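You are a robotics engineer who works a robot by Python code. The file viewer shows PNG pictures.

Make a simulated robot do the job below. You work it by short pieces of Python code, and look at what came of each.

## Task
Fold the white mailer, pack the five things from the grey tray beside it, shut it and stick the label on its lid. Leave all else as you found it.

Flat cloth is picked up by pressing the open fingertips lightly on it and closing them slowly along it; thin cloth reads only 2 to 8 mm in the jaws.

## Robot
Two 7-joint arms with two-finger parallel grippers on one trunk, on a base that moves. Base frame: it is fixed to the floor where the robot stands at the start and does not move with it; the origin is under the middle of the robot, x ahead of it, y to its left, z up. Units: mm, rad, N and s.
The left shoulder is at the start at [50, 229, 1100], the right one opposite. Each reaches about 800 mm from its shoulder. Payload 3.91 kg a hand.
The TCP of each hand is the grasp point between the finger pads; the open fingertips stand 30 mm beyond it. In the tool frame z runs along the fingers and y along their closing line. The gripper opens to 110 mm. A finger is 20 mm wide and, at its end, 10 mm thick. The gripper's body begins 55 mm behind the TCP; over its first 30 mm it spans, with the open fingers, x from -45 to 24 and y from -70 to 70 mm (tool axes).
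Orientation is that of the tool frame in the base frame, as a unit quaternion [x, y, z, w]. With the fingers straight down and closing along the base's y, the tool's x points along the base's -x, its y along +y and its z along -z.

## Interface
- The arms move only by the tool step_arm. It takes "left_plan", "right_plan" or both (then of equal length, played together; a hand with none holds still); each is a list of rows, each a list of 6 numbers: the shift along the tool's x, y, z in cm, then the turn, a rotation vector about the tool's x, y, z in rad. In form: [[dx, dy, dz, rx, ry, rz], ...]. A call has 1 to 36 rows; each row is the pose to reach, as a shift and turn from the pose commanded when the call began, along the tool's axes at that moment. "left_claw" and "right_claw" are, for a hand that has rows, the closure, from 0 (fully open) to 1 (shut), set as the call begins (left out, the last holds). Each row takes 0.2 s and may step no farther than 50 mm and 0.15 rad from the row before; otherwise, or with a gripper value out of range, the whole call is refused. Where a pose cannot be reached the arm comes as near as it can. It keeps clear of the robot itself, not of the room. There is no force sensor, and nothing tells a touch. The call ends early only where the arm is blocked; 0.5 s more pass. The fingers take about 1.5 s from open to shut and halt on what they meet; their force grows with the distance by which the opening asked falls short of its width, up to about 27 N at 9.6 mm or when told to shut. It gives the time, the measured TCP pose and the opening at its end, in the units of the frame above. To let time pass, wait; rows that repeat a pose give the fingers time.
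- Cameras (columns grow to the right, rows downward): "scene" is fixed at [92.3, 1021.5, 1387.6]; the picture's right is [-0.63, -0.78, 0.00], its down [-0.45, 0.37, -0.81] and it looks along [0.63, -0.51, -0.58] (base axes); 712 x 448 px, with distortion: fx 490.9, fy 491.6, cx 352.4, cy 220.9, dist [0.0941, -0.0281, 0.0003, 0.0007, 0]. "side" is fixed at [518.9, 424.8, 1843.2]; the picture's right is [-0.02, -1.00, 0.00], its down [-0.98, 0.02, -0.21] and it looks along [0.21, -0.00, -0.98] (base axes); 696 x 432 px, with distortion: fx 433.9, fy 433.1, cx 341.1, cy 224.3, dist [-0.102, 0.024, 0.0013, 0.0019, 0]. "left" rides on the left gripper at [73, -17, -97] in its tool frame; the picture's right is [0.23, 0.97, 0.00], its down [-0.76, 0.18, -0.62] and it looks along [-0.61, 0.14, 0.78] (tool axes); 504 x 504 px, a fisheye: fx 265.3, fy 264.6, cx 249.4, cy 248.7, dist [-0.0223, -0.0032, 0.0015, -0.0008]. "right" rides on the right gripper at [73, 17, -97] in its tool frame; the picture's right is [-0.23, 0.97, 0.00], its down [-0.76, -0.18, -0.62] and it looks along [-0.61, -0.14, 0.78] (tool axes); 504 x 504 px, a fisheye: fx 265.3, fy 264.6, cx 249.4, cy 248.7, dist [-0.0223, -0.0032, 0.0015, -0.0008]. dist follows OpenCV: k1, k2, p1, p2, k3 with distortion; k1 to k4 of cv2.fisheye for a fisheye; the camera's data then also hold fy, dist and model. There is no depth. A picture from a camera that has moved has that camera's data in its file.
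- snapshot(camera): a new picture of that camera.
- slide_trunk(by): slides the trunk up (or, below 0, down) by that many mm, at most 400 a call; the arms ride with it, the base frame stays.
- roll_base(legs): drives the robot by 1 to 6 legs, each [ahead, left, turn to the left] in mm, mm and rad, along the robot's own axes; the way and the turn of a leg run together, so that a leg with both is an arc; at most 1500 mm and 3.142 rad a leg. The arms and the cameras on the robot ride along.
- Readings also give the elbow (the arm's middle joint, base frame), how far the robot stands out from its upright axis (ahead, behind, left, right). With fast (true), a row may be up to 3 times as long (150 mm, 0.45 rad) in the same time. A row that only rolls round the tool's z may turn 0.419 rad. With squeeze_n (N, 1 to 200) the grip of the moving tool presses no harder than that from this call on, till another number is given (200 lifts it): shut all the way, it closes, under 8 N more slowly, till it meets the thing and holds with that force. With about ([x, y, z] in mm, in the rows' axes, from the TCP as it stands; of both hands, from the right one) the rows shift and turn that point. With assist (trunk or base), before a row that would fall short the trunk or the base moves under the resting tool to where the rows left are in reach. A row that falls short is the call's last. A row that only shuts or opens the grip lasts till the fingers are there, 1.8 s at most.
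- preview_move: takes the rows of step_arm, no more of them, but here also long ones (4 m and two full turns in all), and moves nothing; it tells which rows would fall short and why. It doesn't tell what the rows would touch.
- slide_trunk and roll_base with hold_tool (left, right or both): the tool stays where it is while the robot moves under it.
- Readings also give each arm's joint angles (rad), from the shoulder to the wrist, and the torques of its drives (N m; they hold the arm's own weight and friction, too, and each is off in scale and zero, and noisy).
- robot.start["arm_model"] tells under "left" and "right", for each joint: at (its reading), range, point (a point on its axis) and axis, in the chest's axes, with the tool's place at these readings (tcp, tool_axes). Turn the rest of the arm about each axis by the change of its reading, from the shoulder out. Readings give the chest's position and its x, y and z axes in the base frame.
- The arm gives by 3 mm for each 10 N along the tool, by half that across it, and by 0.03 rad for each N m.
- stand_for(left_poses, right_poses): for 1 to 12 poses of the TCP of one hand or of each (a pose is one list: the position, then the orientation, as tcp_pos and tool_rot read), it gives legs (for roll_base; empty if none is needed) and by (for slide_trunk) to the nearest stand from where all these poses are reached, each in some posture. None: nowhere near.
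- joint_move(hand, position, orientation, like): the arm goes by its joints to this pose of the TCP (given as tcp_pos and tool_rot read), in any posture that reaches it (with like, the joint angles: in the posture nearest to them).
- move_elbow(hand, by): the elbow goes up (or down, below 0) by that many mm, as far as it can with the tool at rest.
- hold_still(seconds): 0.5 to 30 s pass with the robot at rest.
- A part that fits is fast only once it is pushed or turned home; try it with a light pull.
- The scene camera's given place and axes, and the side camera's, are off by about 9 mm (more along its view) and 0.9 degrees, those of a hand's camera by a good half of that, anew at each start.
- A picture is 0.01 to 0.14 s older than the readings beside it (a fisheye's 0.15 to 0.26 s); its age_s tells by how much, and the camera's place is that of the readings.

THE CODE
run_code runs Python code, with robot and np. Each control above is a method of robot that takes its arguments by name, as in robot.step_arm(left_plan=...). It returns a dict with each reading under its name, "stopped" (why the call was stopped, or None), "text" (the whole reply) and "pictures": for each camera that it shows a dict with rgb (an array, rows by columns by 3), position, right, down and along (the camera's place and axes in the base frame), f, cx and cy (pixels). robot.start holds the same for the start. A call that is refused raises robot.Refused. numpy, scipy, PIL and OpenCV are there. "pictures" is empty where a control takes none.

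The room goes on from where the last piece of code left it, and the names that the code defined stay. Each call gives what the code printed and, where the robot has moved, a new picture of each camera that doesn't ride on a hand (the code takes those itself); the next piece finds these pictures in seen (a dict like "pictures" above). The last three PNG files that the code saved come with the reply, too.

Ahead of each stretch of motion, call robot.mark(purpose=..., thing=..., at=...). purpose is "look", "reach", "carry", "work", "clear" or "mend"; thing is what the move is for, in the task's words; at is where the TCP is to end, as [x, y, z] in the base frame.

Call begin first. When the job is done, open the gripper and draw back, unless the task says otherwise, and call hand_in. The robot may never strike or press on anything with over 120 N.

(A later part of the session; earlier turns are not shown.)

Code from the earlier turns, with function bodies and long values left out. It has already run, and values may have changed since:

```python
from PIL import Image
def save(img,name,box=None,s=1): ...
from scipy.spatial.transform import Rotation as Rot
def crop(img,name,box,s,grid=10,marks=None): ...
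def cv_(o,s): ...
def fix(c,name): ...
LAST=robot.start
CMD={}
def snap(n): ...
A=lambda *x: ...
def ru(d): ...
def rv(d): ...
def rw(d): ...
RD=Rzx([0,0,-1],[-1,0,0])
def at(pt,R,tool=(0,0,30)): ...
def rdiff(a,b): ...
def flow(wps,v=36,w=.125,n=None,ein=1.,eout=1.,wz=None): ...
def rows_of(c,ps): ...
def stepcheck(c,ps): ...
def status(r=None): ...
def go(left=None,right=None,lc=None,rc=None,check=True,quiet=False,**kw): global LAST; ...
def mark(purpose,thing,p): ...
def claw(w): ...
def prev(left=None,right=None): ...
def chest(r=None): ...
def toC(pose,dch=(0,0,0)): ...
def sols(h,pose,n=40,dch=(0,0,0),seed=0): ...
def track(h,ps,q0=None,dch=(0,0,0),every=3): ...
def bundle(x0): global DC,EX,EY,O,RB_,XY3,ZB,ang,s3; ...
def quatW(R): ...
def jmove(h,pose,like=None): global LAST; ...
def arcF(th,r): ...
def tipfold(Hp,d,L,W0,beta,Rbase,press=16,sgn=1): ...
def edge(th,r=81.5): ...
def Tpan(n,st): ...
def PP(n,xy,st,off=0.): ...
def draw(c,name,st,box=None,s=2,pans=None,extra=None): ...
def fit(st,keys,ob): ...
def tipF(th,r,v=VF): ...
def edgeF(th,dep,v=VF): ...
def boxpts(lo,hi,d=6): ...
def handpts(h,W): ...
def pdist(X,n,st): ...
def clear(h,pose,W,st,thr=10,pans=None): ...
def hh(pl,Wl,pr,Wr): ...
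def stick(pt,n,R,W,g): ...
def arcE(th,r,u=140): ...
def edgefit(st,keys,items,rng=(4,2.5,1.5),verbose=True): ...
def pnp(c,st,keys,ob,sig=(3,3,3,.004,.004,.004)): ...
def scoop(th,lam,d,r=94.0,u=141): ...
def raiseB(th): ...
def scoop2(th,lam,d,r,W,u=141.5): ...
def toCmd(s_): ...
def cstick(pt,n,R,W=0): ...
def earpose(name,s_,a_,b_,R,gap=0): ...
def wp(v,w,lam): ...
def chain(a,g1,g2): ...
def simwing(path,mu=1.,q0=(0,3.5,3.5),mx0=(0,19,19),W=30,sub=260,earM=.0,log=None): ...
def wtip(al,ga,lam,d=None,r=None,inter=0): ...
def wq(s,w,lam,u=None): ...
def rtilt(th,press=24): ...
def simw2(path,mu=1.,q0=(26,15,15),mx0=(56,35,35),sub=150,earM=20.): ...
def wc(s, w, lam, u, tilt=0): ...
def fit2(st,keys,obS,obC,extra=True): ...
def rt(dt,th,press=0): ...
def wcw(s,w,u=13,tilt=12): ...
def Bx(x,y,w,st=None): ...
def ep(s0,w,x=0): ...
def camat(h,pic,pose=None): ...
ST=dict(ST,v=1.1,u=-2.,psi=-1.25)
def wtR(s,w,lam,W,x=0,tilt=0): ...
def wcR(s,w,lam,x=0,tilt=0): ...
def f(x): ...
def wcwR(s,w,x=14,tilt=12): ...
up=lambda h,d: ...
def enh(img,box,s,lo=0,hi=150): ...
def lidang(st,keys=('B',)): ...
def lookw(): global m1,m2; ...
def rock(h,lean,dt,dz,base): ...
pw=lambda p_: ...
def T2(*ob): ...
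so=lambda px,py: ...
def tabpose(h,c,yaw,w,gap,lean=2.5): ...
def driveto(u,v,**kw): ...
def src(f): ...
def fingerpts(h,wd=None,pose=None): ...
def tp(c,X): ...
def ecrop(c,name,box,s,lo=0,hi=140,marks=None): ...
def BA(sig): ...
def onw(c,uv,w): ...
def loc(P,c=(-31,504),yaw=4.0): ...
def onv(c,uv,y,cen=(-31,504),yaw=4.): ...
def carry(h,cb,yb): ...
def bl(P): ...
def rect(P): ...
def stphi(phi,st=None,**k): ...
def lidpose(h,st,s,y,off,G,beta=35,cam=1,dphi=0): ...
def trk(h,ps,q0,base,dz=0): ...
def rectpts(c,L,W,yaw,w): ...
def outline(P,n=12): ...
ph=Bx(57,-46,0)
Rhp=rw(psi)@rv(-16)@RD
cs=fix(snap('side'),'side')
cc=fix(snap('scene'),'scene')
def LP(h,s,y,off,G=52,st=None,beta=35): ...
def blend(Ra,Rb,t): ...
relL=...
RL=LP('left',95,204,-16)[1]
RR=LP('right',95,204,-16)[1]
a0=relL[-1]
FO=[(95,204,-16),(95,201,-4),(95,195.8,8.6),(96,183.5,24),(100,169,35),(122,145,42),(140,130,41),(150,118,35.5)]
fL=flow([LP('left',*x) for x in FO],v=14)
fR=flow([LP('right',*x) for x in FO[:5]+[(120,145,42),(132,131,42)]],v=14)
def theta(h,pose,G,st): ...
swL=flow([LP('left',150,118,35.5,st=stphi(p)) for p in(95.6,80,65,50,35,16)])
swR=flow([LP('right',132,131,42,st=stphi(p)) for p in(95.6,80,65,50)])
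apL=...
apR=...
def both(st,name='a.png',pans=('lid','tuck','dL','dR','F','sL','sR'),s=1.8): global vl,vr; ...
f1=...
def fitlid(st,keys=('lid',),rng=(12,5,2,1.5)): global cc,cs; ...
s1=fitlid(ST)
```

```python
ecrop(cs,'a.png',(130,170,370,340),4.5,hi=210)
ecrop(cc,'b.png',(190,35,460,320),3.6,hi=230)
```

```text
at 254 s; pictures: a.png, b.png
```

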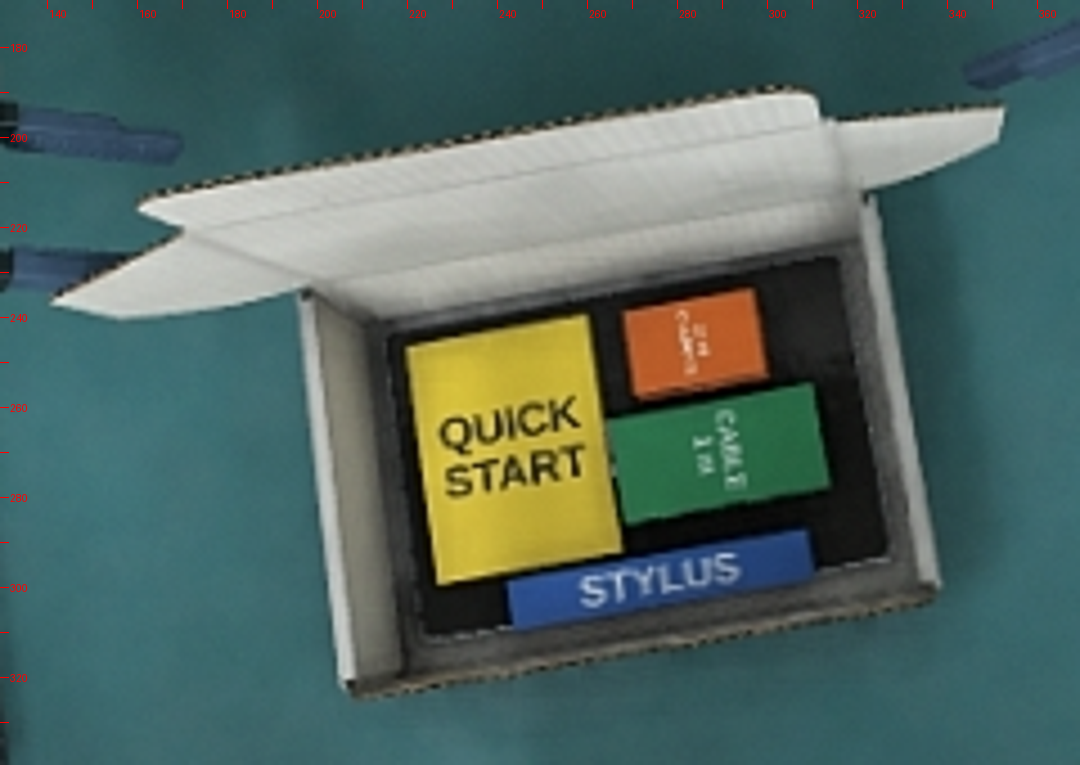

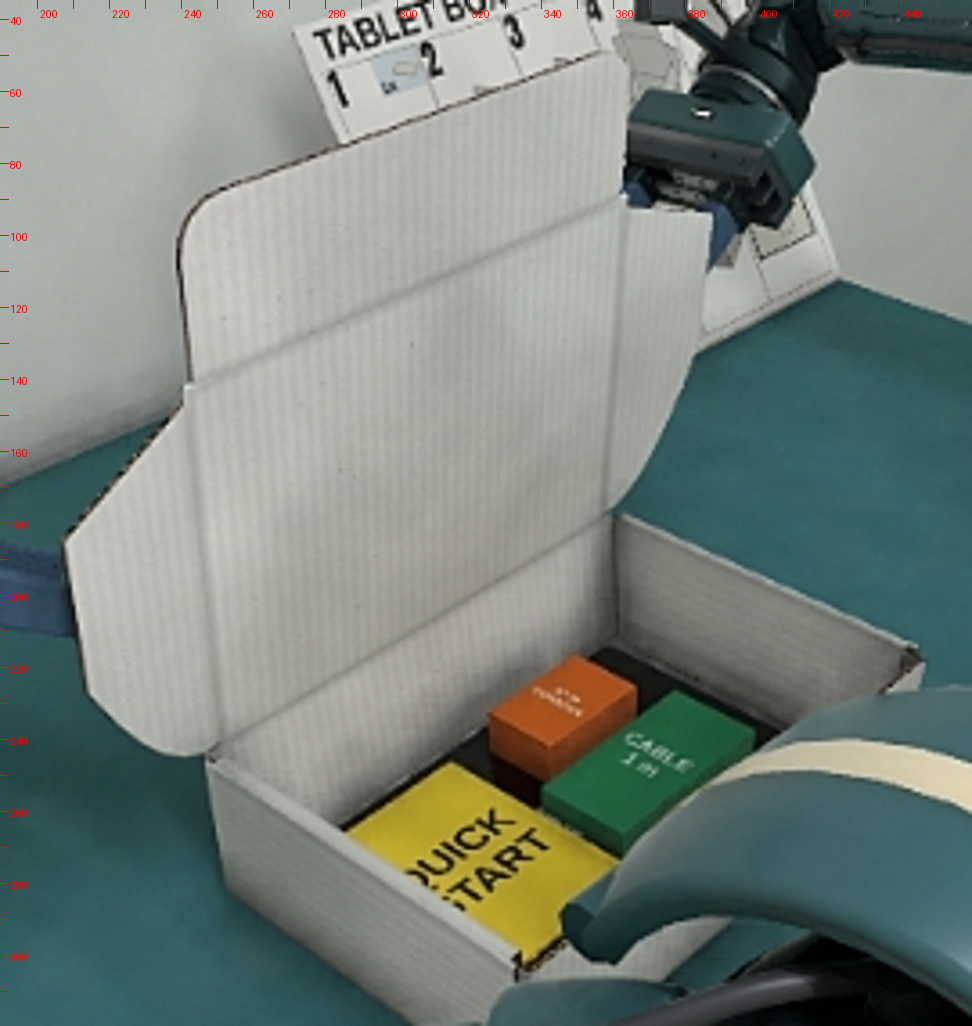

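```python
a_=cv_((130,170),4.5);b_=cv_((190,35),3.6)
ob=[(cs,'dL',(344.4,211.3),a_(50,303)),(cs,'dL',(264,211.3),a_(122,320)),(cs,'dR',(344.4,-211.3),a_(1004,106)),(cs,'dR',(264,-211.3),a_(998,139)),(cs,'lid',(376.5,138),a_(178,230)),
(cs,'F',(-181.5,146),a_(348,698)),(cs,'F',(-181.5,-146),a_(935,600)),(cs,'oR',(100,-233),a_(876,195)),(cs,'oL',(100,233),a_(300,290)),
(cc,'dL',(344.4,211.3),b_(62,541)),(cc,'dL',(264,211.3),b_(86,690)),(cc,'dR',(344.4,-211.3),b_(712,213)),(cc,'lid',(376.5,138),b_(184,386)),(cc,'oL',(100,233),b_(206,758)),(cc,'oL',(100,148.3),b_(226,888))]
s1=fit(dict(ST,v=-10,lid=8,dL=20),['u','v','psi','lid','dL','B'],ob)
def ITEMS(cs,cc): return [(cs,'tuck',(455,-110),(455,110)),(cc,'tuck',(380,132.5),(436,132.5)),(cc,'dL',(270,211.3),(340,211.3)),(cc,'dL',(346,206),(368,143)),(cs,'dL',(270,211.3),(340,211.3)),(cs,'dR',(346,-206),(368,-143)),(cs,'dR',(270,-211.3),(340,-211.3)),
 (cs,'F',(-181.5,-130),(-181.5,-30)),(cs,'F',(-181.5,130),(-181.5,30)),(cs,'sR',(-90,-233),(60,-233)),(cs,'sL',(-90,233),(60,233))]
s2=edgefit(s1,['u','v','psi','lid','dL'],ITEMS(cs,cc),rng=(2,1.5))
S2=dict(s2,v=s2['v']+2.3)
print(theta('left',CMD['left'],52,S2))
both(S2)
print(LAST['left_joint torques'])
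```

```text
{'u': -9.3, 'v': -7.4, 'psi': 1.1, 'lid': 11.2, 'dL': 11.5, 'B': 84.4} res 1.4
{'u': -10.87, 'v': -7.49, 'psi': 1.28, 'lid': 10.65, 'dL': 11.23} n 77 med 0.31
(np.float64(12.0), np.float64(34.0), np.float64(113.0))
[15.04, -0.72, 6.69, 2.27, 1.25, 0.0, 0.03]
at 254 s; pictures: a.png
```

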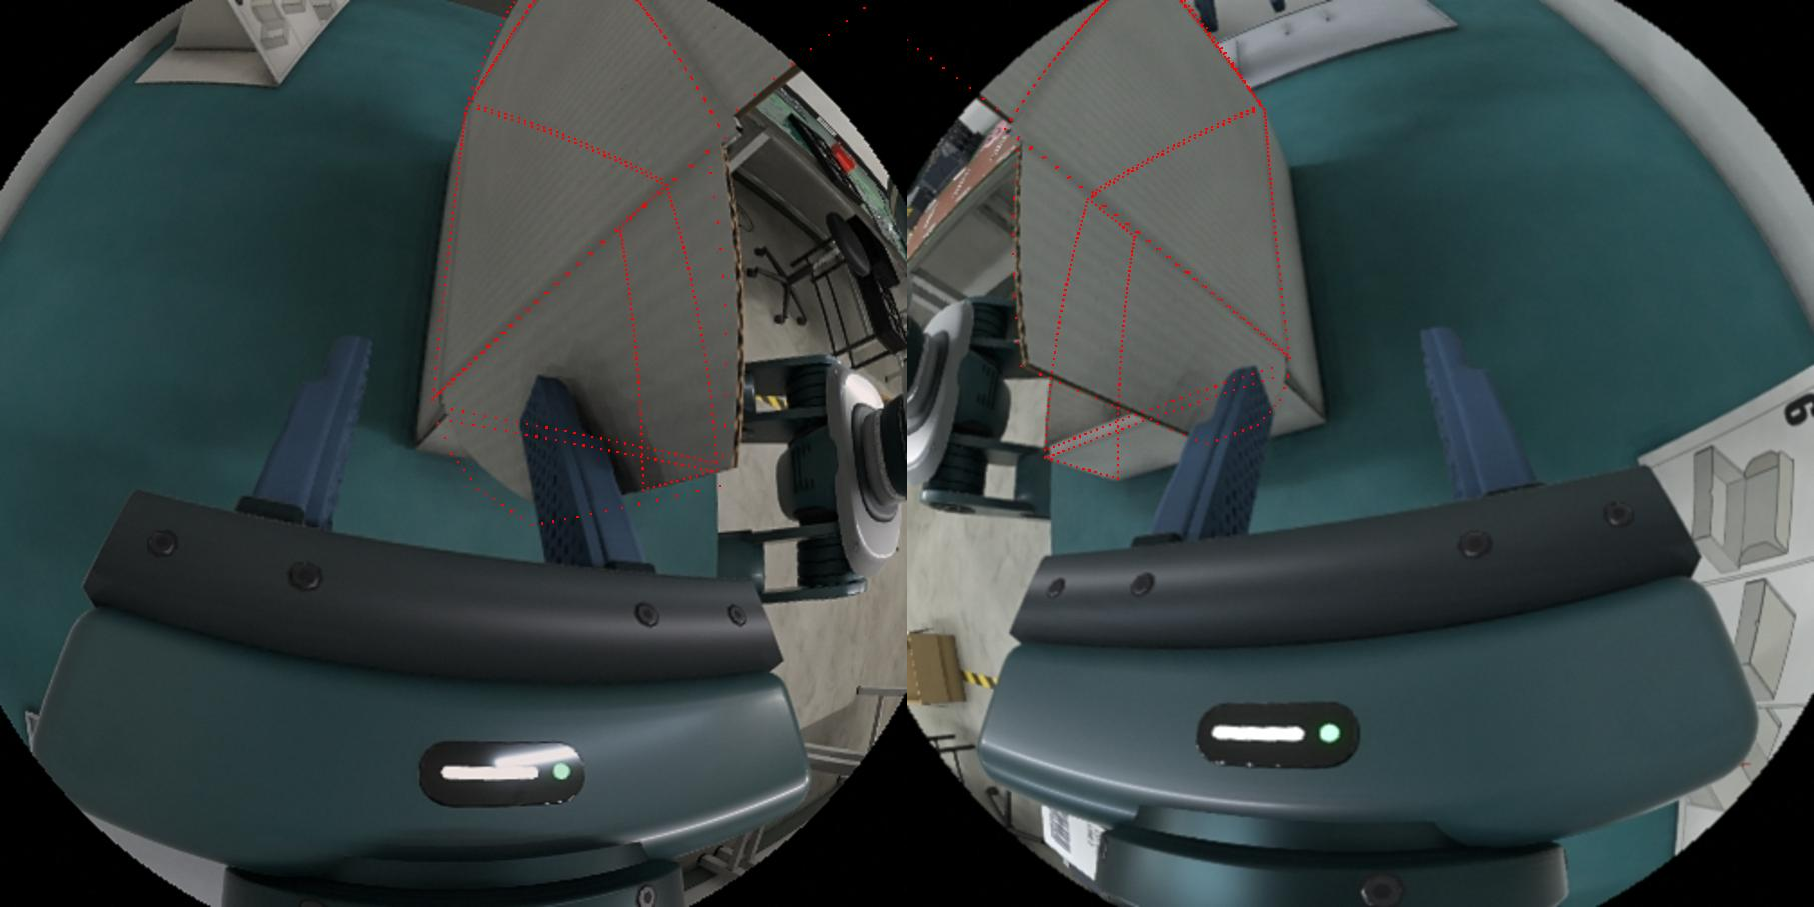

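```python
ecrop(vl,'a.png',(215,190,305,280),11,lo=10,hi=130)
ecrop(cc,'b.png',(225,220,285,270),16,lo=60,hi=220)
ecrop(vr,'c.png',(165,160,245,250),11,lo=10,hi=130)
```

```text
at 254 s; pictures: a.png, b.png, c.png
```

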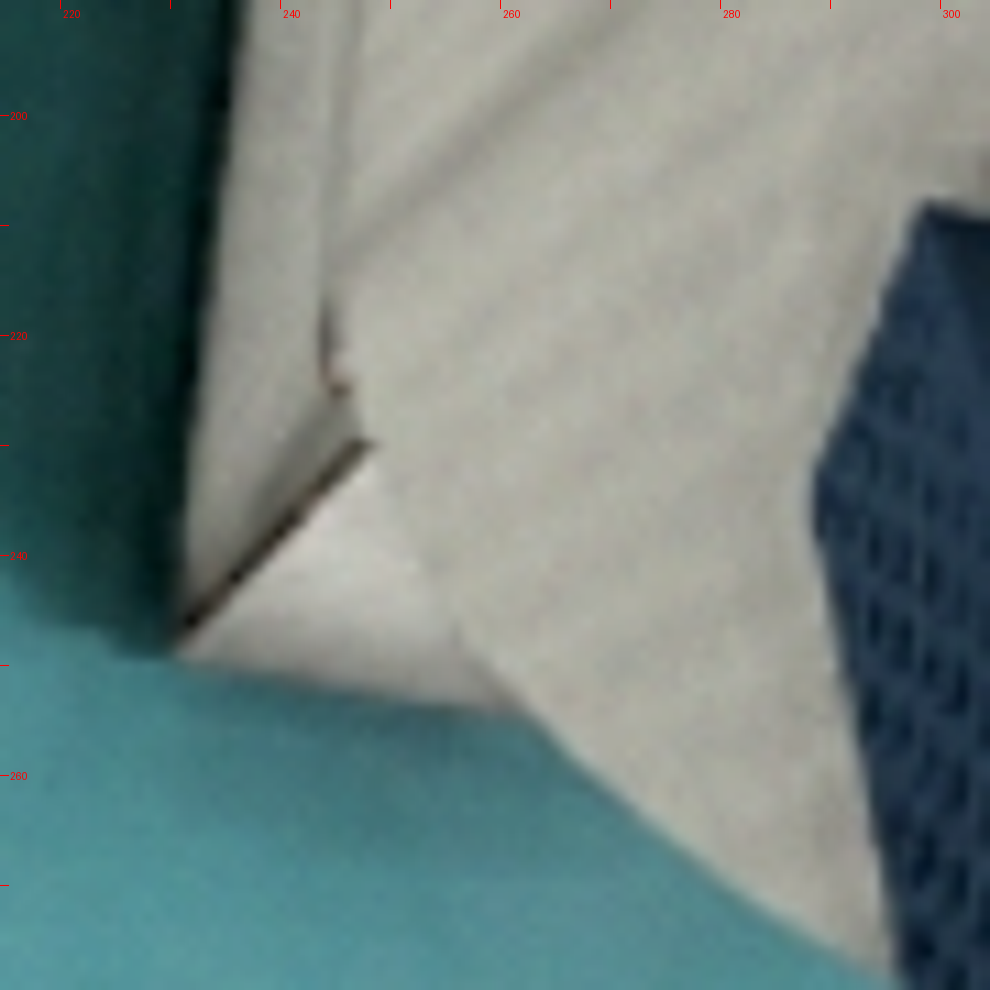

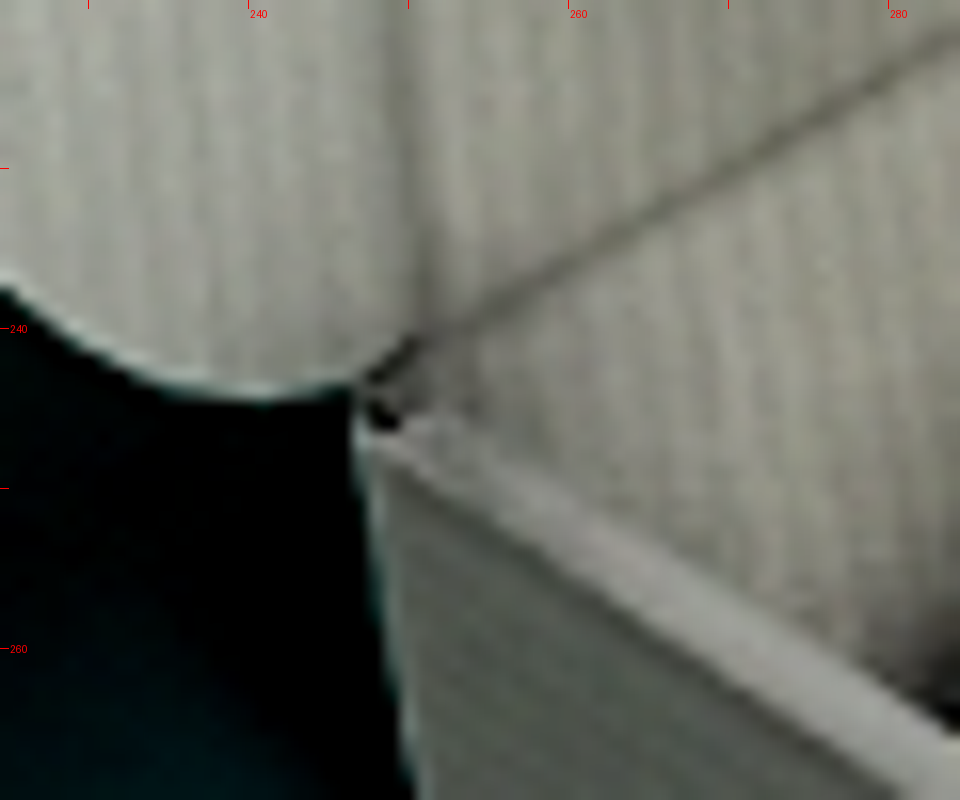

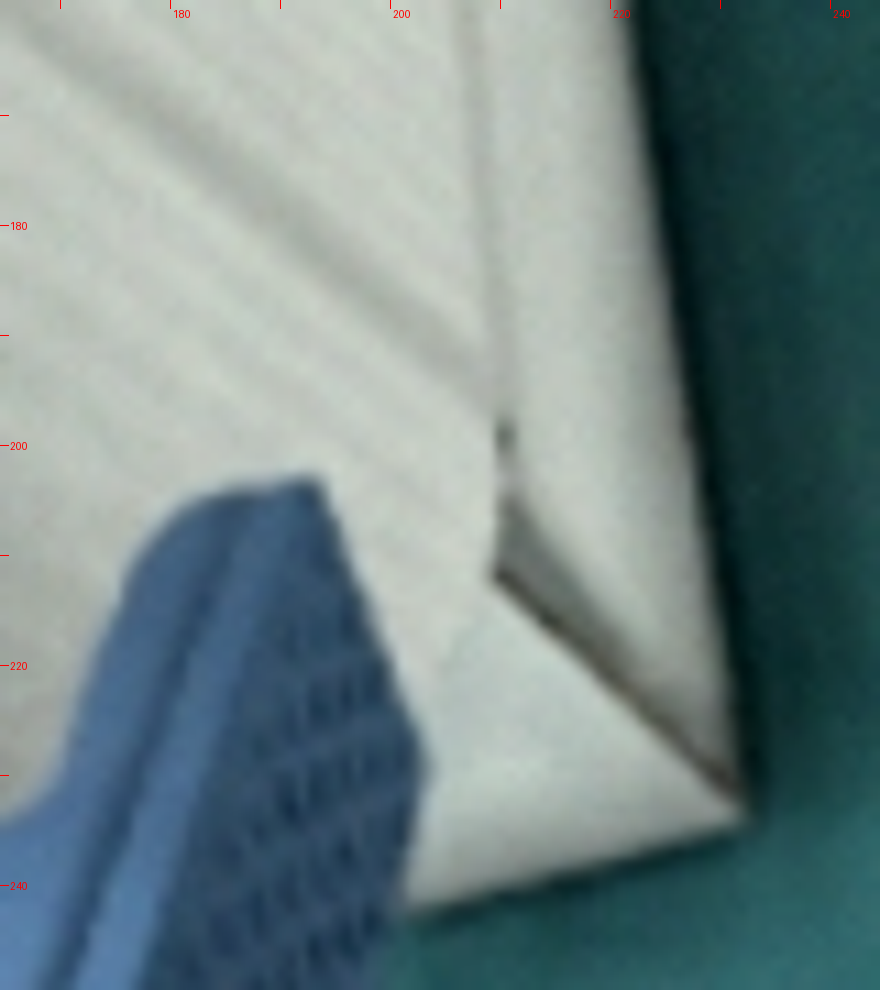

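```python
def FP(h,st,s,r,off=0,beta=35):
    """midpoint of the fingertips at dust-flap coords (s along the crease, r from it)"""
    g=1 if h=='left' else -1;n='dL' if g==1 else 'dR';T_=Tpan(n,st);ex,ey,ez=T_[:3,:3].T;b=np.radians(beta)
    zt=-np.sin(b)*ex-g*np.cos(b)*ey;xt=np.cos(b)*ex-g*np.sin(b)*ey
    return (PP(n,(182.5+s,g*(137+r)),st,off)-30*zt,np.c_[xt,np.cross(zt,xt),zt])
ST.update(u=-10.3,v=-5.2,psi=1.25,B=85.5)
Sa=stphi(89,dL=7,dR=0);Sn=stphi(84.5,dL=12,dR=0)
pL=flow([CMD['left'],LP('left',104,200,-14,st=Sa),LP('left',118,228,-8,st=Sa),FP('left',Sa,138,92,-12),FP('left',Sa,140,74,0),FP('left',Sa,120,28)],v=26,ein=1,eout=1.2)
pR=flow([CMD['right'],LP('right',112,232,-16,st=Sa),FP('right',Sa,138,94,-14),FP('right',Sa,140,74,0),FP('right',Sa,120,28)],n=len(pL),ein=1,eout=1.2)
for h,pp in(('left',pL),('right',pR)):
    for i,p in enumerate(pp): print(h,i,p[0].round(),clear(h,p,52,Sa,thr=13))
tw={h:flow([FP(h,stphi(89+5*min(1,t/30),dL=max(t,7),dR=t),120,28) for t in(0,15,30,45,60,75,90)]) for h in('left','right')}
prev(pL+tw['left'],pR+tw['right'])
for h in tw: print(h,clear(h,tw[h][-1],4,stphi(94,dL=90,dR=90),thr=25))
print(hh(tw['left'][-1],4,tw['right'][-1],4))
```

```text
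left 0 [120. 201. 201.] f+:dL -1
left 1 [128. 223. 207.] f+:dL 8
left 2 [125. 244. 215.] f+:dL 10
left 3 [110. 251. 229.] f+:dL 9
left 4 [ 88. 251. 239.] 
left 5 [ 76. 234. 242.] 
left 6 [ 76. 211. 238.] 
left 7 [ 80. 193. 227.] 
left 8 [ 82. 186. 222.] 
right 0 [ 151. -239.  196.] 
right 1 [ 146. -254.  206.] 
right 2 [ 135. -259.  222.] f-:dR 13
right 3 [ 121. -258.  236.] f-:dR 13
right 4 [ 104. -252.  242.] 
right 5 [  97. -234.  242.] 
right 6 [  97. -215.  236.] 
right 7 [  97. -198.  226.] 
right 8 [  97. -192.  222.] 
left 23 rows; step [23.666  0.123] | right 23 rows; step [20.244  0.123] | left hand would fall short: row 20, 21, 22, 23 (row 20: the arm would meet the robot's body; short by 6.0 mm and 0.122 rad; another posture of the arm reaches the last pose; with assist the robot looks for a place from which the rows are in reach)
left f+:lid 20, f+:dL 1, f-:lid 20, f-:dL 1, body:dL 22
right f+:lid 20, f+:dR 1, f-:lid 20, f-:dR 1, body:dR 22
134.00000000000003
at 254 s; pictures: scene, side
```

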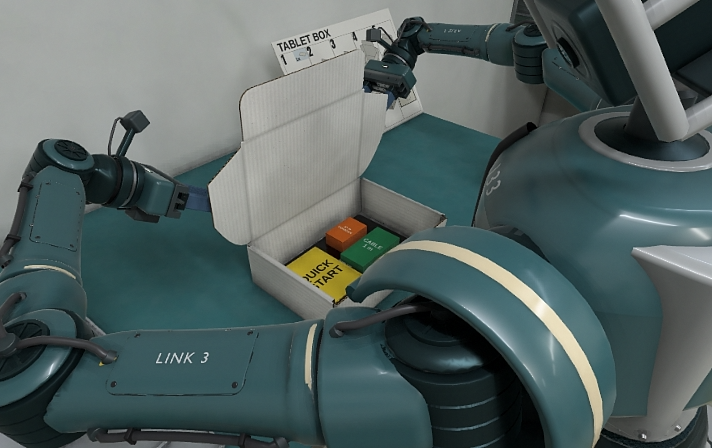

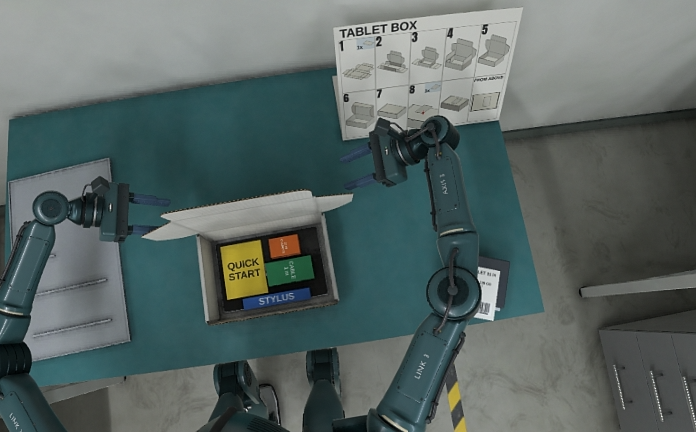

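```python
for be in(45,52,58):
    s0,r0=124,27
    ent=lambda h,d,off=0:FP(h,Sa,s0+d*np.sin(np.radians(be)),r0+d*np.cos(np.radians(be)),off,beta=be)
    pL=flow([CMD['left'],LP('left',106,201,-14,st=Sa,beta=37),LP('left',130,228,-8,st=Sa,beta=41),FP('left',Sa,166,88,-14,beta=be),ent('left',62),ent('left',0)],v=28,ein=1,eout=1.2)
    pR=flow([CMD['right'],LP('right',125,230,-16,st=Sa,beta=41),FP('right',Sa,166,88,-16,beta=be),ent('right',62),ent('right',0)],n=len(pL),ein=1,eout=1.2)
    tw={h:flow([FP(h,stphi(89+5*min(1,t/30),dL=max(t,7),dR=t),s0,r0,beta=be) for t in(0,15,30,45,60,75,90)]) for h in('left','right')}
    print('beta',be);prev(pL+tw['left'],pR+tw['right'])
    for h,pp in(('left',pL),('right',pR)): print([clear(h,p,52,Sa,thr=13) for p in pp])
    for h in tw: print(h,[clear(h,tw[h][i],4,stphi(94,dL=t,dR=t),thr=25,pans=['tuck']) for i,t in((0,0),(6,45),(-1,90))])
    print(trk('left',pL+tw['left'],LAST['left_joint angles'],(-440,60)))
```

```text
beta 45
left 23 rows; step [27.322  0.123] | right 23 rows; step [24.798  0.123] | left hand would fall short: row 17, 18, 19, 20, 21, 22, 23 (row 17: joint 6, 7 at its end (1 is at the shoulder); short by 6.0 mm and 0.105 rad; another posture of the arm reaches the last pose; with assist the robot looks for a place from which the rows are in reach)
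['f+:dL -1', 'f+:dL 10', 'f+:dL 11', 'f+:dL 7', '', '', '', '', '']
['', 'f-:dR 12', 'f-:dR 10', 'f-:dR 9', '', '', '', '', '']
left ['', '', '']
right ['', '', '']
(array([ 0.609, -0.401, -0.229,  2.015, -0.587, -1.966,  3.002]), np.float64(0.0), np.float64(40.3), array([ 228.,  104., -221.]))
beta 52
left 24 rows; step [25.498  0.123] | right 24 rows; step [23.159  0.123] | left hand would fall short: row 17, 18, 19, 20, 21, 22, 23, 24 (row 17: joint 3, 7 at its end (1 is at the shoulder); short by 8.0 mm and 0.14 rad; another posture of the arm reaches the last pose; with assist the robot looks for a place from which the rows are in reach)
['f+:dL -1', 'f+:dL 9', 'f+:dL 10', 'f+:dL 8', 'f+:dL 6', '', '', '', '', '']
['', 'f-:dR 12', 'f-:dR 11', 'f-:dR 9', 'f-:dR 10', '', '', '', '', '']
left ['', '', 'cam:tuck 24']
right ['', '', 'cam:tuck 24']
(array([ 2.886, -0.401, -2.566,  2.069,  2.862, -0.049,  3.002]), np.float64(0.0), np.float64(135.7), array([137.,  98., 268.]))
beta 58
left 25 rows; step [25.422  0.123] | right 25 rows; step [24.316  0.123] | left hand would fall short: row 18, 19, 20, 21, 22, 23, 24, 25 (row 18: joint 3, 7 at its end (1 is at the shoulder); short by 6.0 mm and 0.122 rad; another posture of the arm reaches the last pose; with assist the robot looks for a place from which the rows are in reach)
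['f+:dL -1', 'f+:dL 9', 'f+:dL 10', 'f+:dL 9', 'f+:dL 7', 'f+:dL 8', '', '', '', '', '']
['', 'f-:dR 11', 'f-:dR 11', 'f-:dR 10', 'f-:dR 9', 'f-:dR 10', '', '', '', '', '']
left ['cam:tuck 18', 'cam:tuck 14', 'cam:tuck 13']
right ['cam:tuck 17', 'cam:tuck 15', 'cam:tuck 13']
(array([ 2.845, -0.367, -2.566,  1.962,  2.862, -0.245,  3.002]), np.float64(0.0), np.float64(128.8), array([150., 108., 268.]))
at 254 s; pictures: scene, side
```

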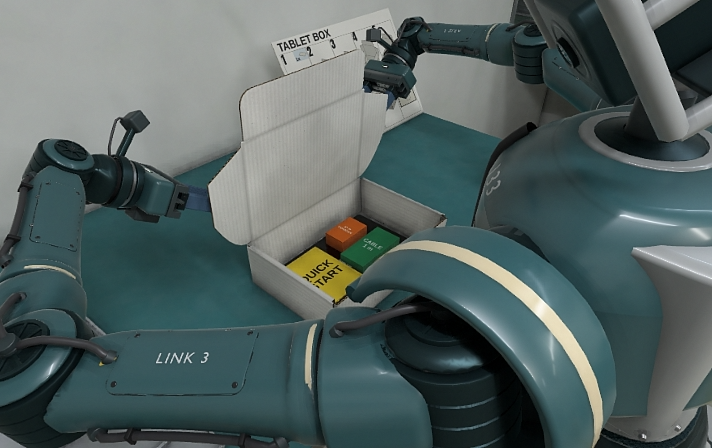

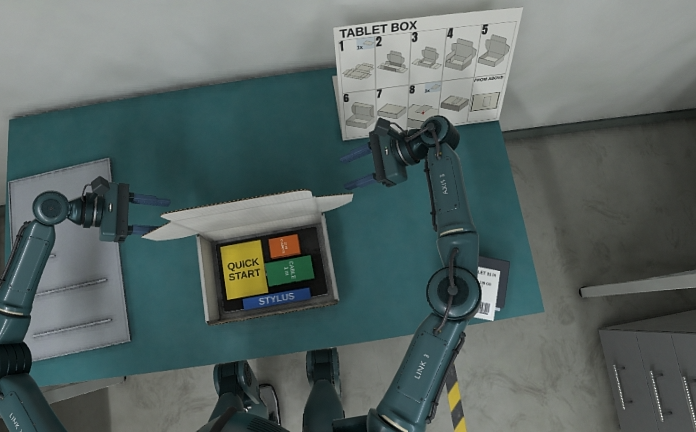

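```python
def entry(be,s0=125,r0=27):
    ent=lambda h,d,off=0:FP(h,Sa,s0+d*np.sin(np.radians(be)),r0+d*np.cos(np.radians(be)),off,beta=be)
    m=(be+35)/2
    pL=flow([CMD['left'],LP('left',104,201,-14,st=Sa,beta=(m+35)/2),LP('left',118,228,-8,st=Sa,beta=m),ent('left',72,-12),ent('left',54),ent('left',0)],v=26,ein=1,eout=1.2)
    pR=flow([CMD['right'],LP('right',114,232,-16,st=Sa,beta=m),ent('right',73,-14),ent('right',54),ent('right',0)],n=len(pL),ein=1,eout=1.2)
    return pL,pR
for be in(12,20,27):
    s0,r0=125,27
    pL,pR=entry(be)
    tw={h:flow([FP(h,stphi(89+5*min(1,t/30),dL=max(t,7),dR=t),s0,r0,beta=be) for t in(0,15,30,45,60,75,90)]) for h in('left','right')}
    print('beta',be);prev(pL+tw['left'],pR+tw['right'])
    for h,pp in(('left',pL),('right',pR)): print([clear(h,p,52,Sa,thr=13) for p in pp])
    print(trk('left',pL+tw['left'],LAST['left_joint angles'],(-440,60)),trk('right',pR+tw['right'],LAST['right_joint angles'],(-440,60)))
```

```text
beta 12
left 23 rows; step [25.501  0.123] | right 23 rows; step [26.592  0.123] | left hand would fall short: row 19, 20, 21, 22, 23 (row 19: the arm would meet the robot's body; short by 9.0 mm and 0.157 rad; another posture of the arm reaches the last pose; with assist the robot looks for a place from which the rows are in reach)
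['f+:dL -1', 'f+:dL 10', 'f+:dL 11', '', '', '', '', '', '']
['', '', '', '', '', '', '', '', '']
(array([ 0.074, -0.401, -0.392,  2.236, -0.639, -1.111,  3.002]), np.float64(0.0), np.float64(23.0), array([  89.,  101., -280.])) (array([ 0.72 ,  0.925, -0.856,  2.39 , -2.862,  1.328,  1.15 ]), np.float64(0.0), np.float64(43.6), array([ 191., -468., -141.]))
beta 20
left 23 rows; step [24.848  0.123] | right 23 rows; step [22.72   0.123] | left hand would fall short: row 19, 20, 21, 22, 23 (row 19: the arm would meet the robot's body; short by 8.0 mm and 0.14 rad; another posture of the arm reaches the last pose; with assist the robot looks for a place from which the rows are in reach)
['f+:dL -1', 'f+:dL 9', 'f+:dL 11', 'f+:dL 12', '', '', '', '', '']
['', '', '', '', '', '', '', '', '']
(array([ 0.208, -0.401, -0.378,  2.217, -0.637, -1.364,  3.002]), np.float64(0.0), np.float64(26.1), array([ 127.,  101., -273.])) (array([ 1.102,  1.009, -1.161,  2.351, -2.835,  1.358,  1.278]), np.float64(0.03), np.float64(0.0), array([ 215., -482.,  -75.]))
beta 27
left 23 rows; step [25.56   0.123] | right 23 rows; step [22.498  0.123] | left hand would fall short: row 19, 20, 21, 22, 23 (row 19: the arm would meet the robot's body; short by 6.0 mm and 0.122 rad; another posture of the arm reaches the last pose; with assist the robot looks for a place from which the rows are in reach)
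['f+:dL -1', 'f+:dL 10', 'f+:dL 11', 'f+:dL 9', 'f+:dL 12', '', '', '', '']
['', '', '', 'f-:dR 12', '', '', '', '', '']
(array([ 0.328, -0.401, -0.349,  2.181, -0.626, -1.564,  3.002]), np.float64(0.0), np.float64(29.6), array([ 159.,  101., -262.])) (array([ 1.342,  1.019, -1.327,  2.31 , -2.609,  1.36 ,  1.302]), np.float64(0.2), np.float64(0.0), array([ 225., -483.,  -36.]))
at 254 s; pictures: scene, side
```

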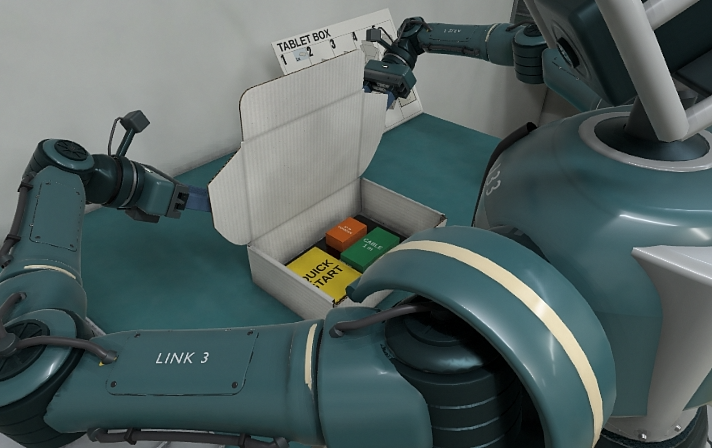

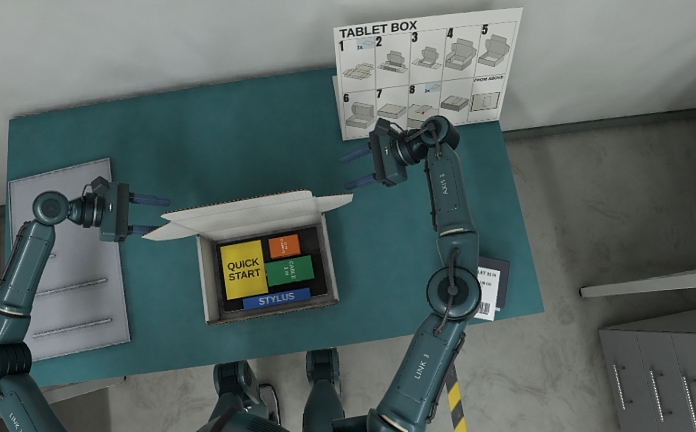

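```python
Sa=stphi(89,dL=9,dR=0)
pL=flow([CMD['left'],LP('left',112,192,-9,st=Sa),LP('left',132,218,-8,st=Sa),LP('left',143,236,-3,st=Sa)],v=22,ein=1,eout=1)
pR=flow([CMD['right'],LP('right',122,228,-30,st=Sa),LP('right',143,236,-16,st=Sa)],n=len(pL),ein=1,eout=1)
for h,pp in(('left',pL),('right',pR)): print([clear(h,p,52,Sa,thr=13) for p in pp])
mark('mend','dust flaps',pL[-1][0])
go(pL,pR)
cs=fix(snap('side'),'side');cc=fix(snap('scene'),'scene')
def refit(st,keys=('u','v','psi','lid','dL','dR'),rng=(6,4,2,1.5),items=None):
    global cs,cc
    cs=fix(snap('side'),'side');cc=fix(snap('scene'),'scene')
    s_=edgefit(dict(st,v=st['v']-2.3),list(keys),(items or ITEMS)(cs,cc),rng=rng);return dict(s_,v=s_['v']+2.3)
S3=refit(Sa,keys=('lid','dL'));S3=refit(S3,rng=(2,1.5))
both(S3)
```

```text
['f+:dL -1', 'f+:dL 4', 'f+:dL 8', 'f+:dL 12', '']
['', '', '', '', '']
left 5 rows; step [21.423  0.072] | right 5 rows; step [18.309  0.064] | every row is in reach
left tcp [117.1 257.  243.7] err [ 1.4 -1.2 -2. ] rot err [-0.004  0.007  0.001] w 51.8 q [ 1.41  0.83 -1.21  1.25  2.27 -1.35  1.96] elb [-167.  504.  300.]
right tcp [ 140.6 -263.1  246.5] err [ 0.5 -0.5  0.6] rot err [ 0.001 -0.007 -0.   ] w 51.7 q [ 1.74  0.76 -1.9   0.68 -0.38  1.64 -1.69] elb [-156. -370.  364.]
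t 255.4 stopped None chest [-440.   60.  327.]
{'lid': 0.41, 'dL': 0.9} n 77 med 0.3
{'u': -11.35, 'v': -7.98, 'psi': 1.48, 'lid': 0.18, 'dL': -0.15, 'dR': 0.04} n 77 med 0.32
at 255 s; pictures: scene, side, a.png
```

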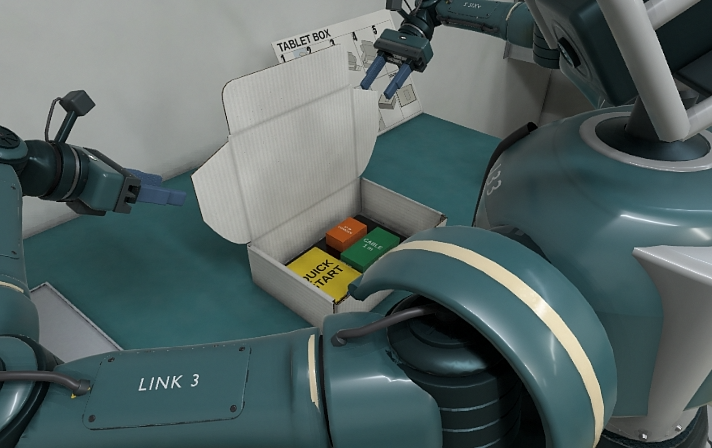

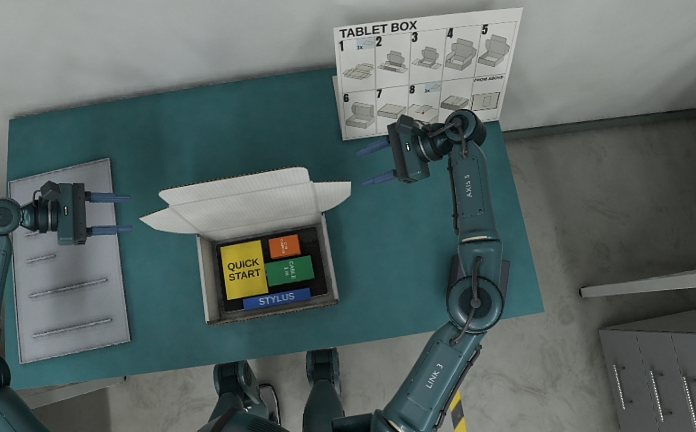

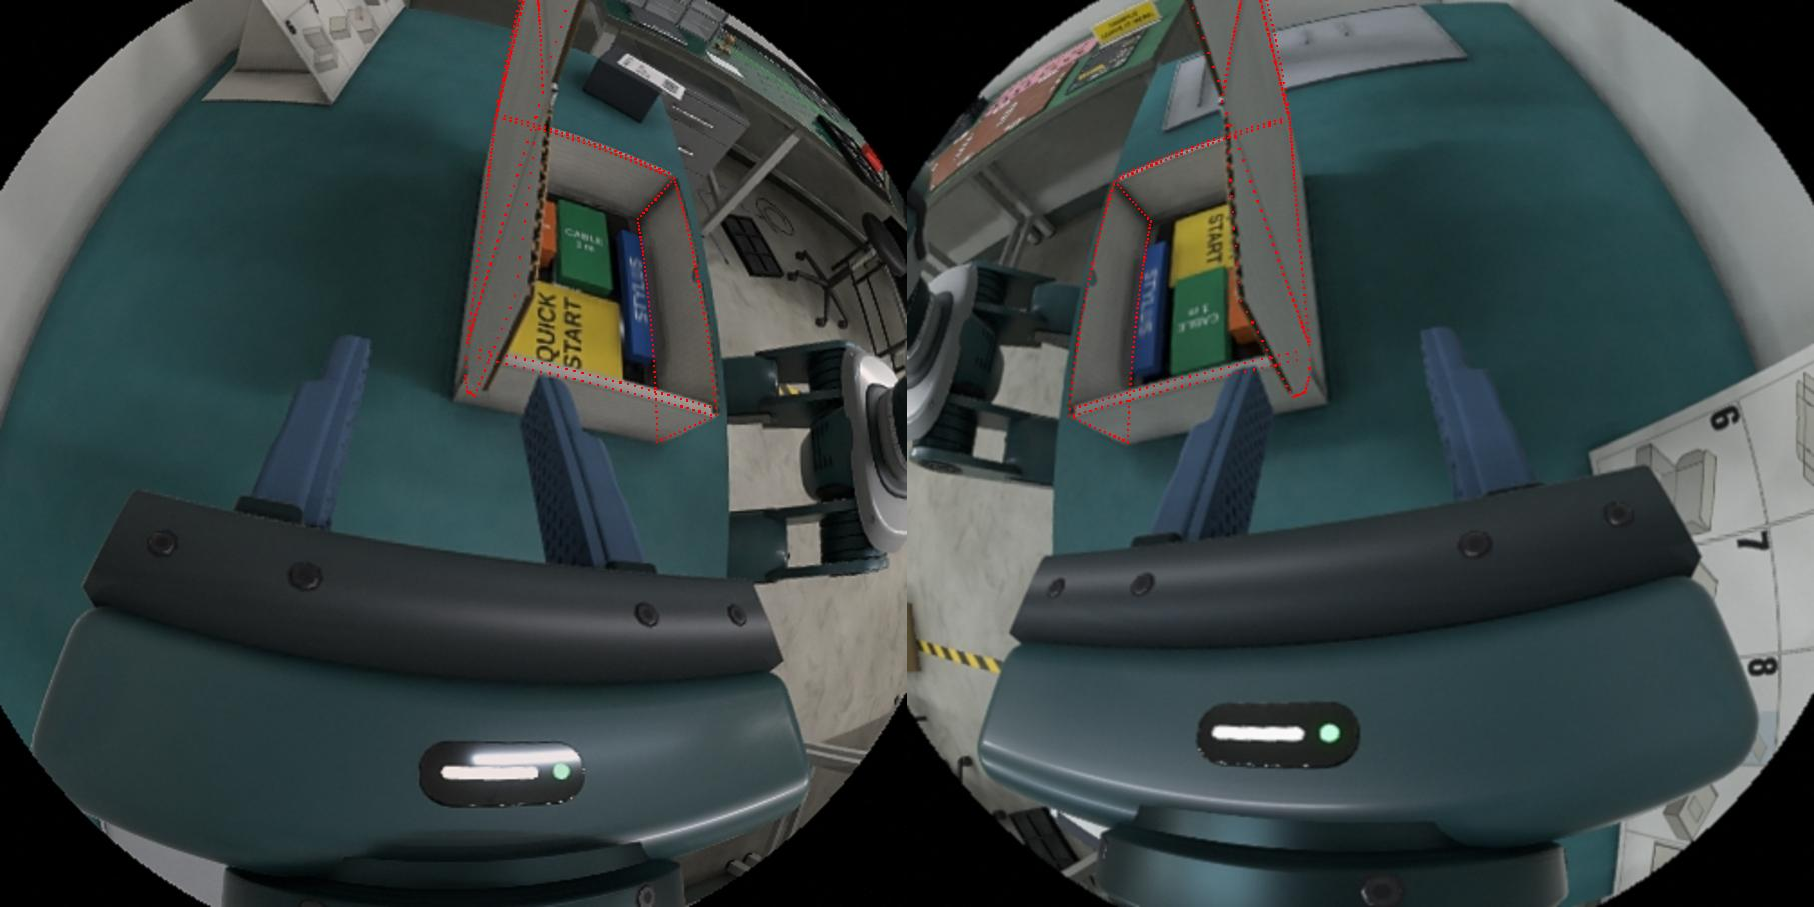

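```python
ST.update(u=-11.2,v=-5.6,psi=1.45,lid=.2,dL=0,dR=0)
s0,r0=125,27
def entry(be):
    ent=lambda h,d,off=0:FP(h,ST,s0+d*np.sin(np.radians(be)),r0+d*np.cos(np.radians(be)),off,beta=be)
    return [flow([CMD[h],ent(h,76,-5),ent(h,60),ent(h,0)],n=6,ein=1.5,eout=1) for h in('left','right')]
for be in(22,30):
    pL,pR=entry(be)
    tw={h:flow([FP(h,dict(ST,dL=t,dR=t),s0,r0,beta=be) for t in(0,12,25,38,50)],w=.13) for h in('left','right')}
    print('beta',be);prev(pL+tw['left'],pR+tw['right'])
    for h,pp in(('left',pL),('right',pR)): print([clear(h,p,18,ST,thr=13) for p in pp])
    track('left',pL+tw['left'],every=2)
crop(vl['rgb'],'a.png',(240,120,340,240),8,marks=tp(vl,[PP('dL',(x,211.3),ST) for x in range(264,345,10)]+list(fingerpts('left'))))
crop(vr['rgb'],'b.png',(150,120,250,240),8,marks=tp(vr,[PP('dR',(x,-211.3),ST) for x in range(264,345,10)]+list(fingerpts('right'))))
```

```text
beta 22
left 14 rows; step [33.288  0.127] | right 14 rows; step [33.507  0.127] | every row is in reach
['', '', '', 'f+:dL 8, f-:dL 8', 'f+:dL 8, f-:dL 8', 'f+:dL 8, f-:dL 8']
['', '', '', 'f+:dR 7, f-:dR 8', 'f+:dR 7, f-:dR 8', 'f+:dR 8, f-:dR 8']
0 [ 1.33  0.82 -1.08  1.26  2.22 -1.39  1.99] elb [270. 444. -44.] m 0.62 e 0.0
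2 [ 1.14  0.79 -0.81  1.25  2.24 -1.44  2.03] elb [264. 438. -84.] m 0.57 e 0.0
4 [ 1.02  0.69 -0.73  1.36  2.11 -1.34  2.11] elb [ 269.  417. -116.] m 0.66 e 0.0
6 [ 0.97  0.68 -0.69  1.44  2.03 -1.28  2.19] elb [ 263.  415. -129.] m 0.73 e 0.0
8 [ 0.89  0.83 -0.72  1.73  1.87 -0.97  2.49] elb [ 231.  448. -126.] m 0.51 e 0.0
10 [ 0.89  0.93 -0.8   1.97  1.49 -0.76  2.98] elb [ 212.  469. -114.] m 0.02 e 0.0
12 [ 0.45  0.04 -0.02  2.15  0.68 -1.57  2.87] elb [ 203.  241. -270.] m 0.13 e 0.0
13 [ 0.44 -0.12  0.03  2.18  0.53 -1.64  2.79] elb [ 198.  193. -271.] m 0.21 e 0.0
beta 30
left 14 rows; step [25.735  0.127] | right 14 rows; step [25.948  0.127] | every row is in reach
['', '', 'f+:dL 8, f-:dL 8', 'f+:dL 8, f-:dL 8', 'f+:dL 8, f-:dL 8', 'f+:dL 8, f-:dL 8']
['', '', 'f+:dR 9, f-:dR 8', 'f+:dR 7, f-:dR 9', 'f+:dR 7, f-:dR 8', 'f+:dR 8, f-:dR 8']
0 [ 1.35  0.82 -1.09  1.26  2.21 -1.4   2.  ] elb [271. 444. -40.] m 0.61 e 0.0
2 [ 1.24  0.79 -0.93  1.31  2.18 -1.42  2.12] elb [270. 439. -63.] m 0.58 e 0.0
4 [ 1.16  0.72 -0.89  1.37  2.09 -1.35  2.17] elb [279. 421. -86.] m 0.66 e 0.0
6 [ 1.12  0.72 -0.86  1.44  2.03 -1.28  2.25] elb [274. 422. -95.] m 0.72 e 0.0
8 [ 1.1   0.86 -0.93  1.72  1.87 -1.    2.57] elb [246. 454. -87.] m 0.43 e 0.0
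10 [ 1.13  0.95 -1.02  1.94  1.54 -0.83  3.  ] elb [230. 471. -73.] m 0.0 e 0.0
12 [ 0.56  0.05 -0.06  2.11  0.66 -1.73  2.94] elb [ 231.  244. -252.] m 0.06 e 0.0
13 [ 0.54 -0.11 -0.    2.14  0.48 -1.8   2.85] elb [ 226.  196. -254.] m 0.15 e 0.0
at 255 s; pictures: scene, side, a.png, b.png
```

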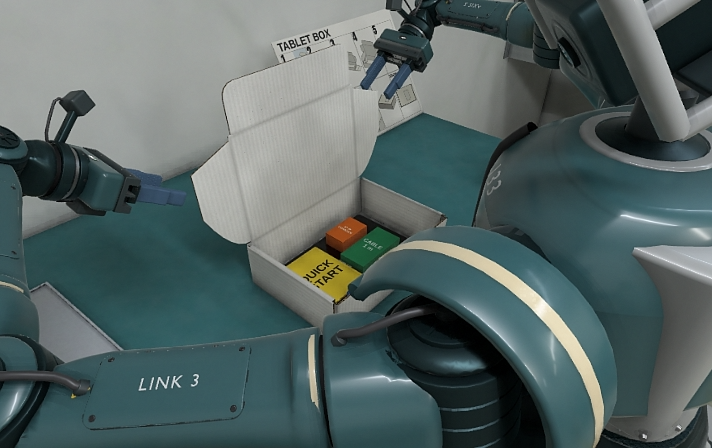

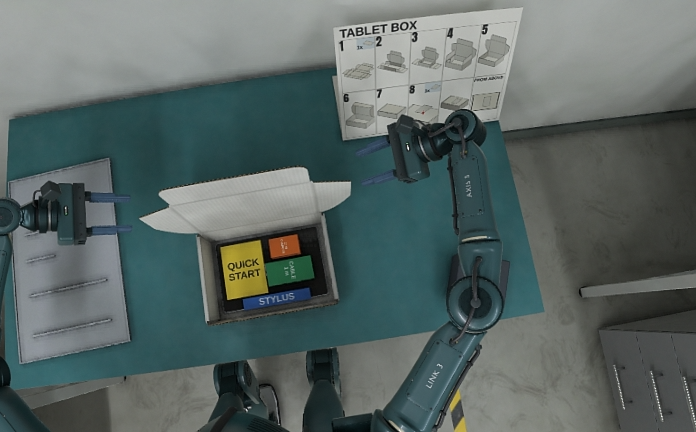

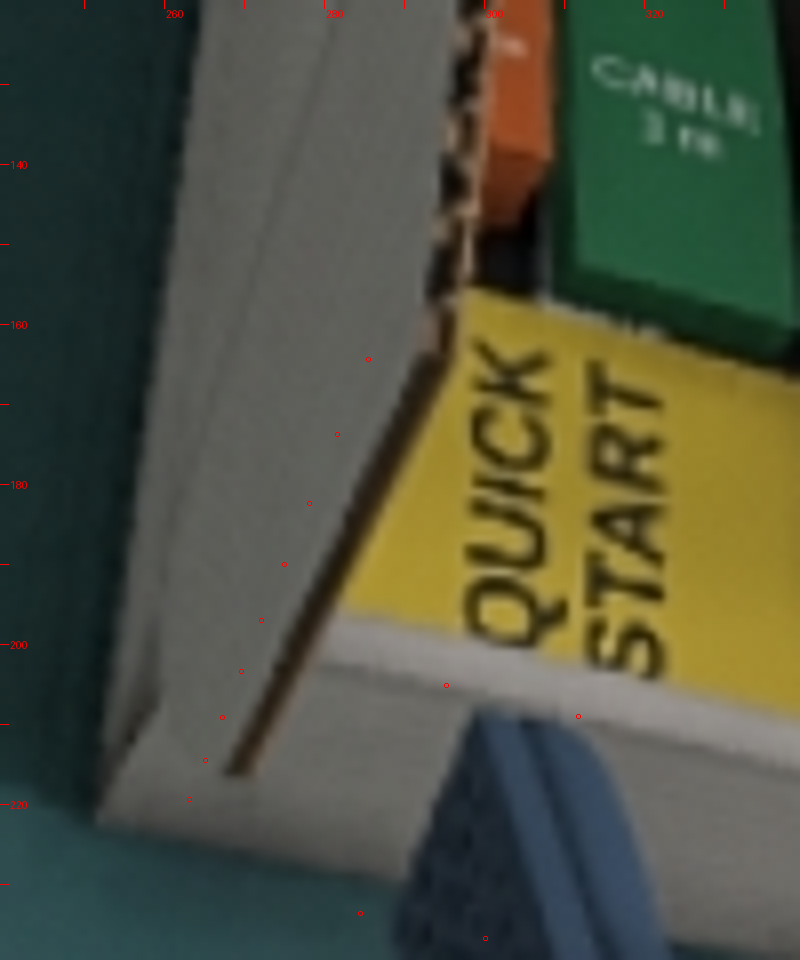

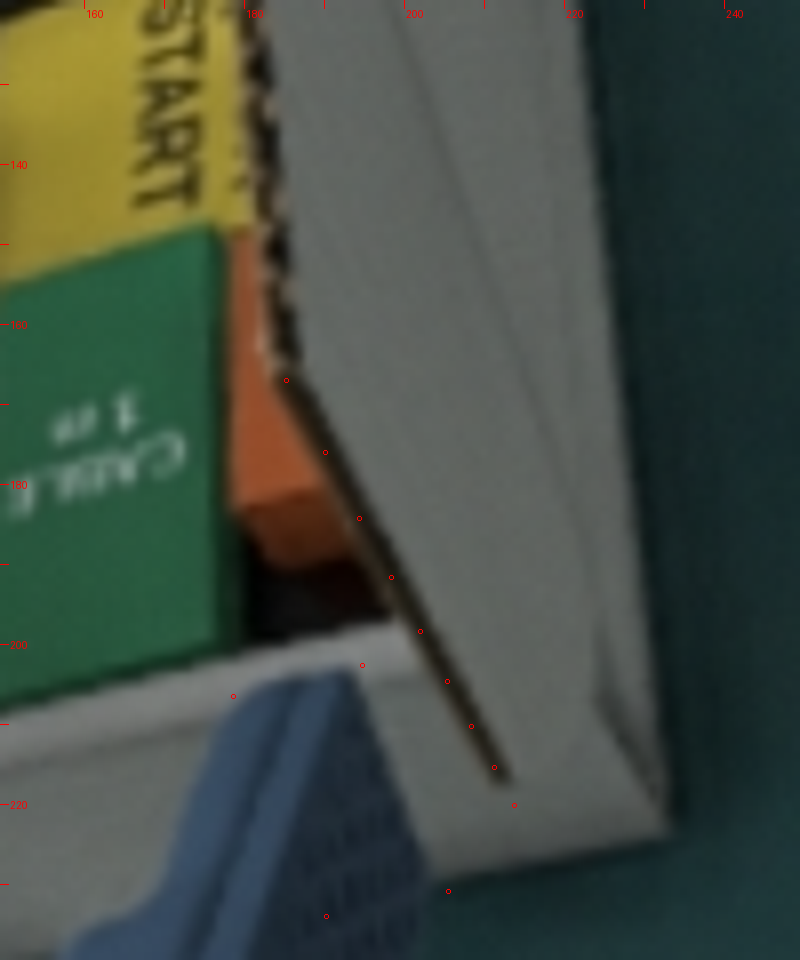

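```python
be=26;s0,r0=128,27
S0=dict(ST,dL=2.3,dR=-.5)
ent=lambda h,d,off=0:FP(h,S0,s0+d*np.sin(np.radians(be)),r0+d*np.cos(np.radians(be)),off,beta=be)
pL,pR=[flow([CMD[h],ent(h,76,-5),ent(h,60),ent(h,0)],n=7,ein=1.5,eout=1) for h in('left','right')]
for h,pp in(('left',pL),('right',pR)): print([clear(h,p,18,S0,thr=13) for p in pp])
mark('reach','dust flaps',pL[-1][0])
go(pL,pR,lc=claw(18),rc=claw(18))
both(S0)
```

```text
['', '', '', 'f+:dL 8, f-:dL 8', 'f+:dL 8, f-:dL 7', 'f+:dL 8, f-:dL 7', 'f+:dL 8, f-:dL 8']
['', '', '', 'f+:dR 8, f-:dR 8', 'f+:dR 7, f-:dR 9', 'f+:dR 7, f-:dR 8', 'f+:dR 8, f-:dR 8']
left 7 rows; step [24.101  0.084] | right 7 rows; step [24.074  0.084] | every row is in reach
left tcp [ 99.5 186.2 223.5] err [ 1.6 -1.9 -2.4] rot err [-0.001  0.007 -0.003] w 17.7 q [ 1.29  0.8  -1.2   1.41  2.34 -1.12  2.06] elb [-170.  497.  273.]
right tcp [ 109.1 -194.5  225. ] err [-1.1 -1.  -0.7] rot err [ 0.005 -0.01  -0.   ] w 17.5 q [ 1.66  0.87 -1.83  1.05 -0.29  1.43 -1.58] elb [-180. -395.  346.]
t 257.4 stopped None chest [-440.   61.  331.]
at 257 s; pictures: scene, side, a.png
```

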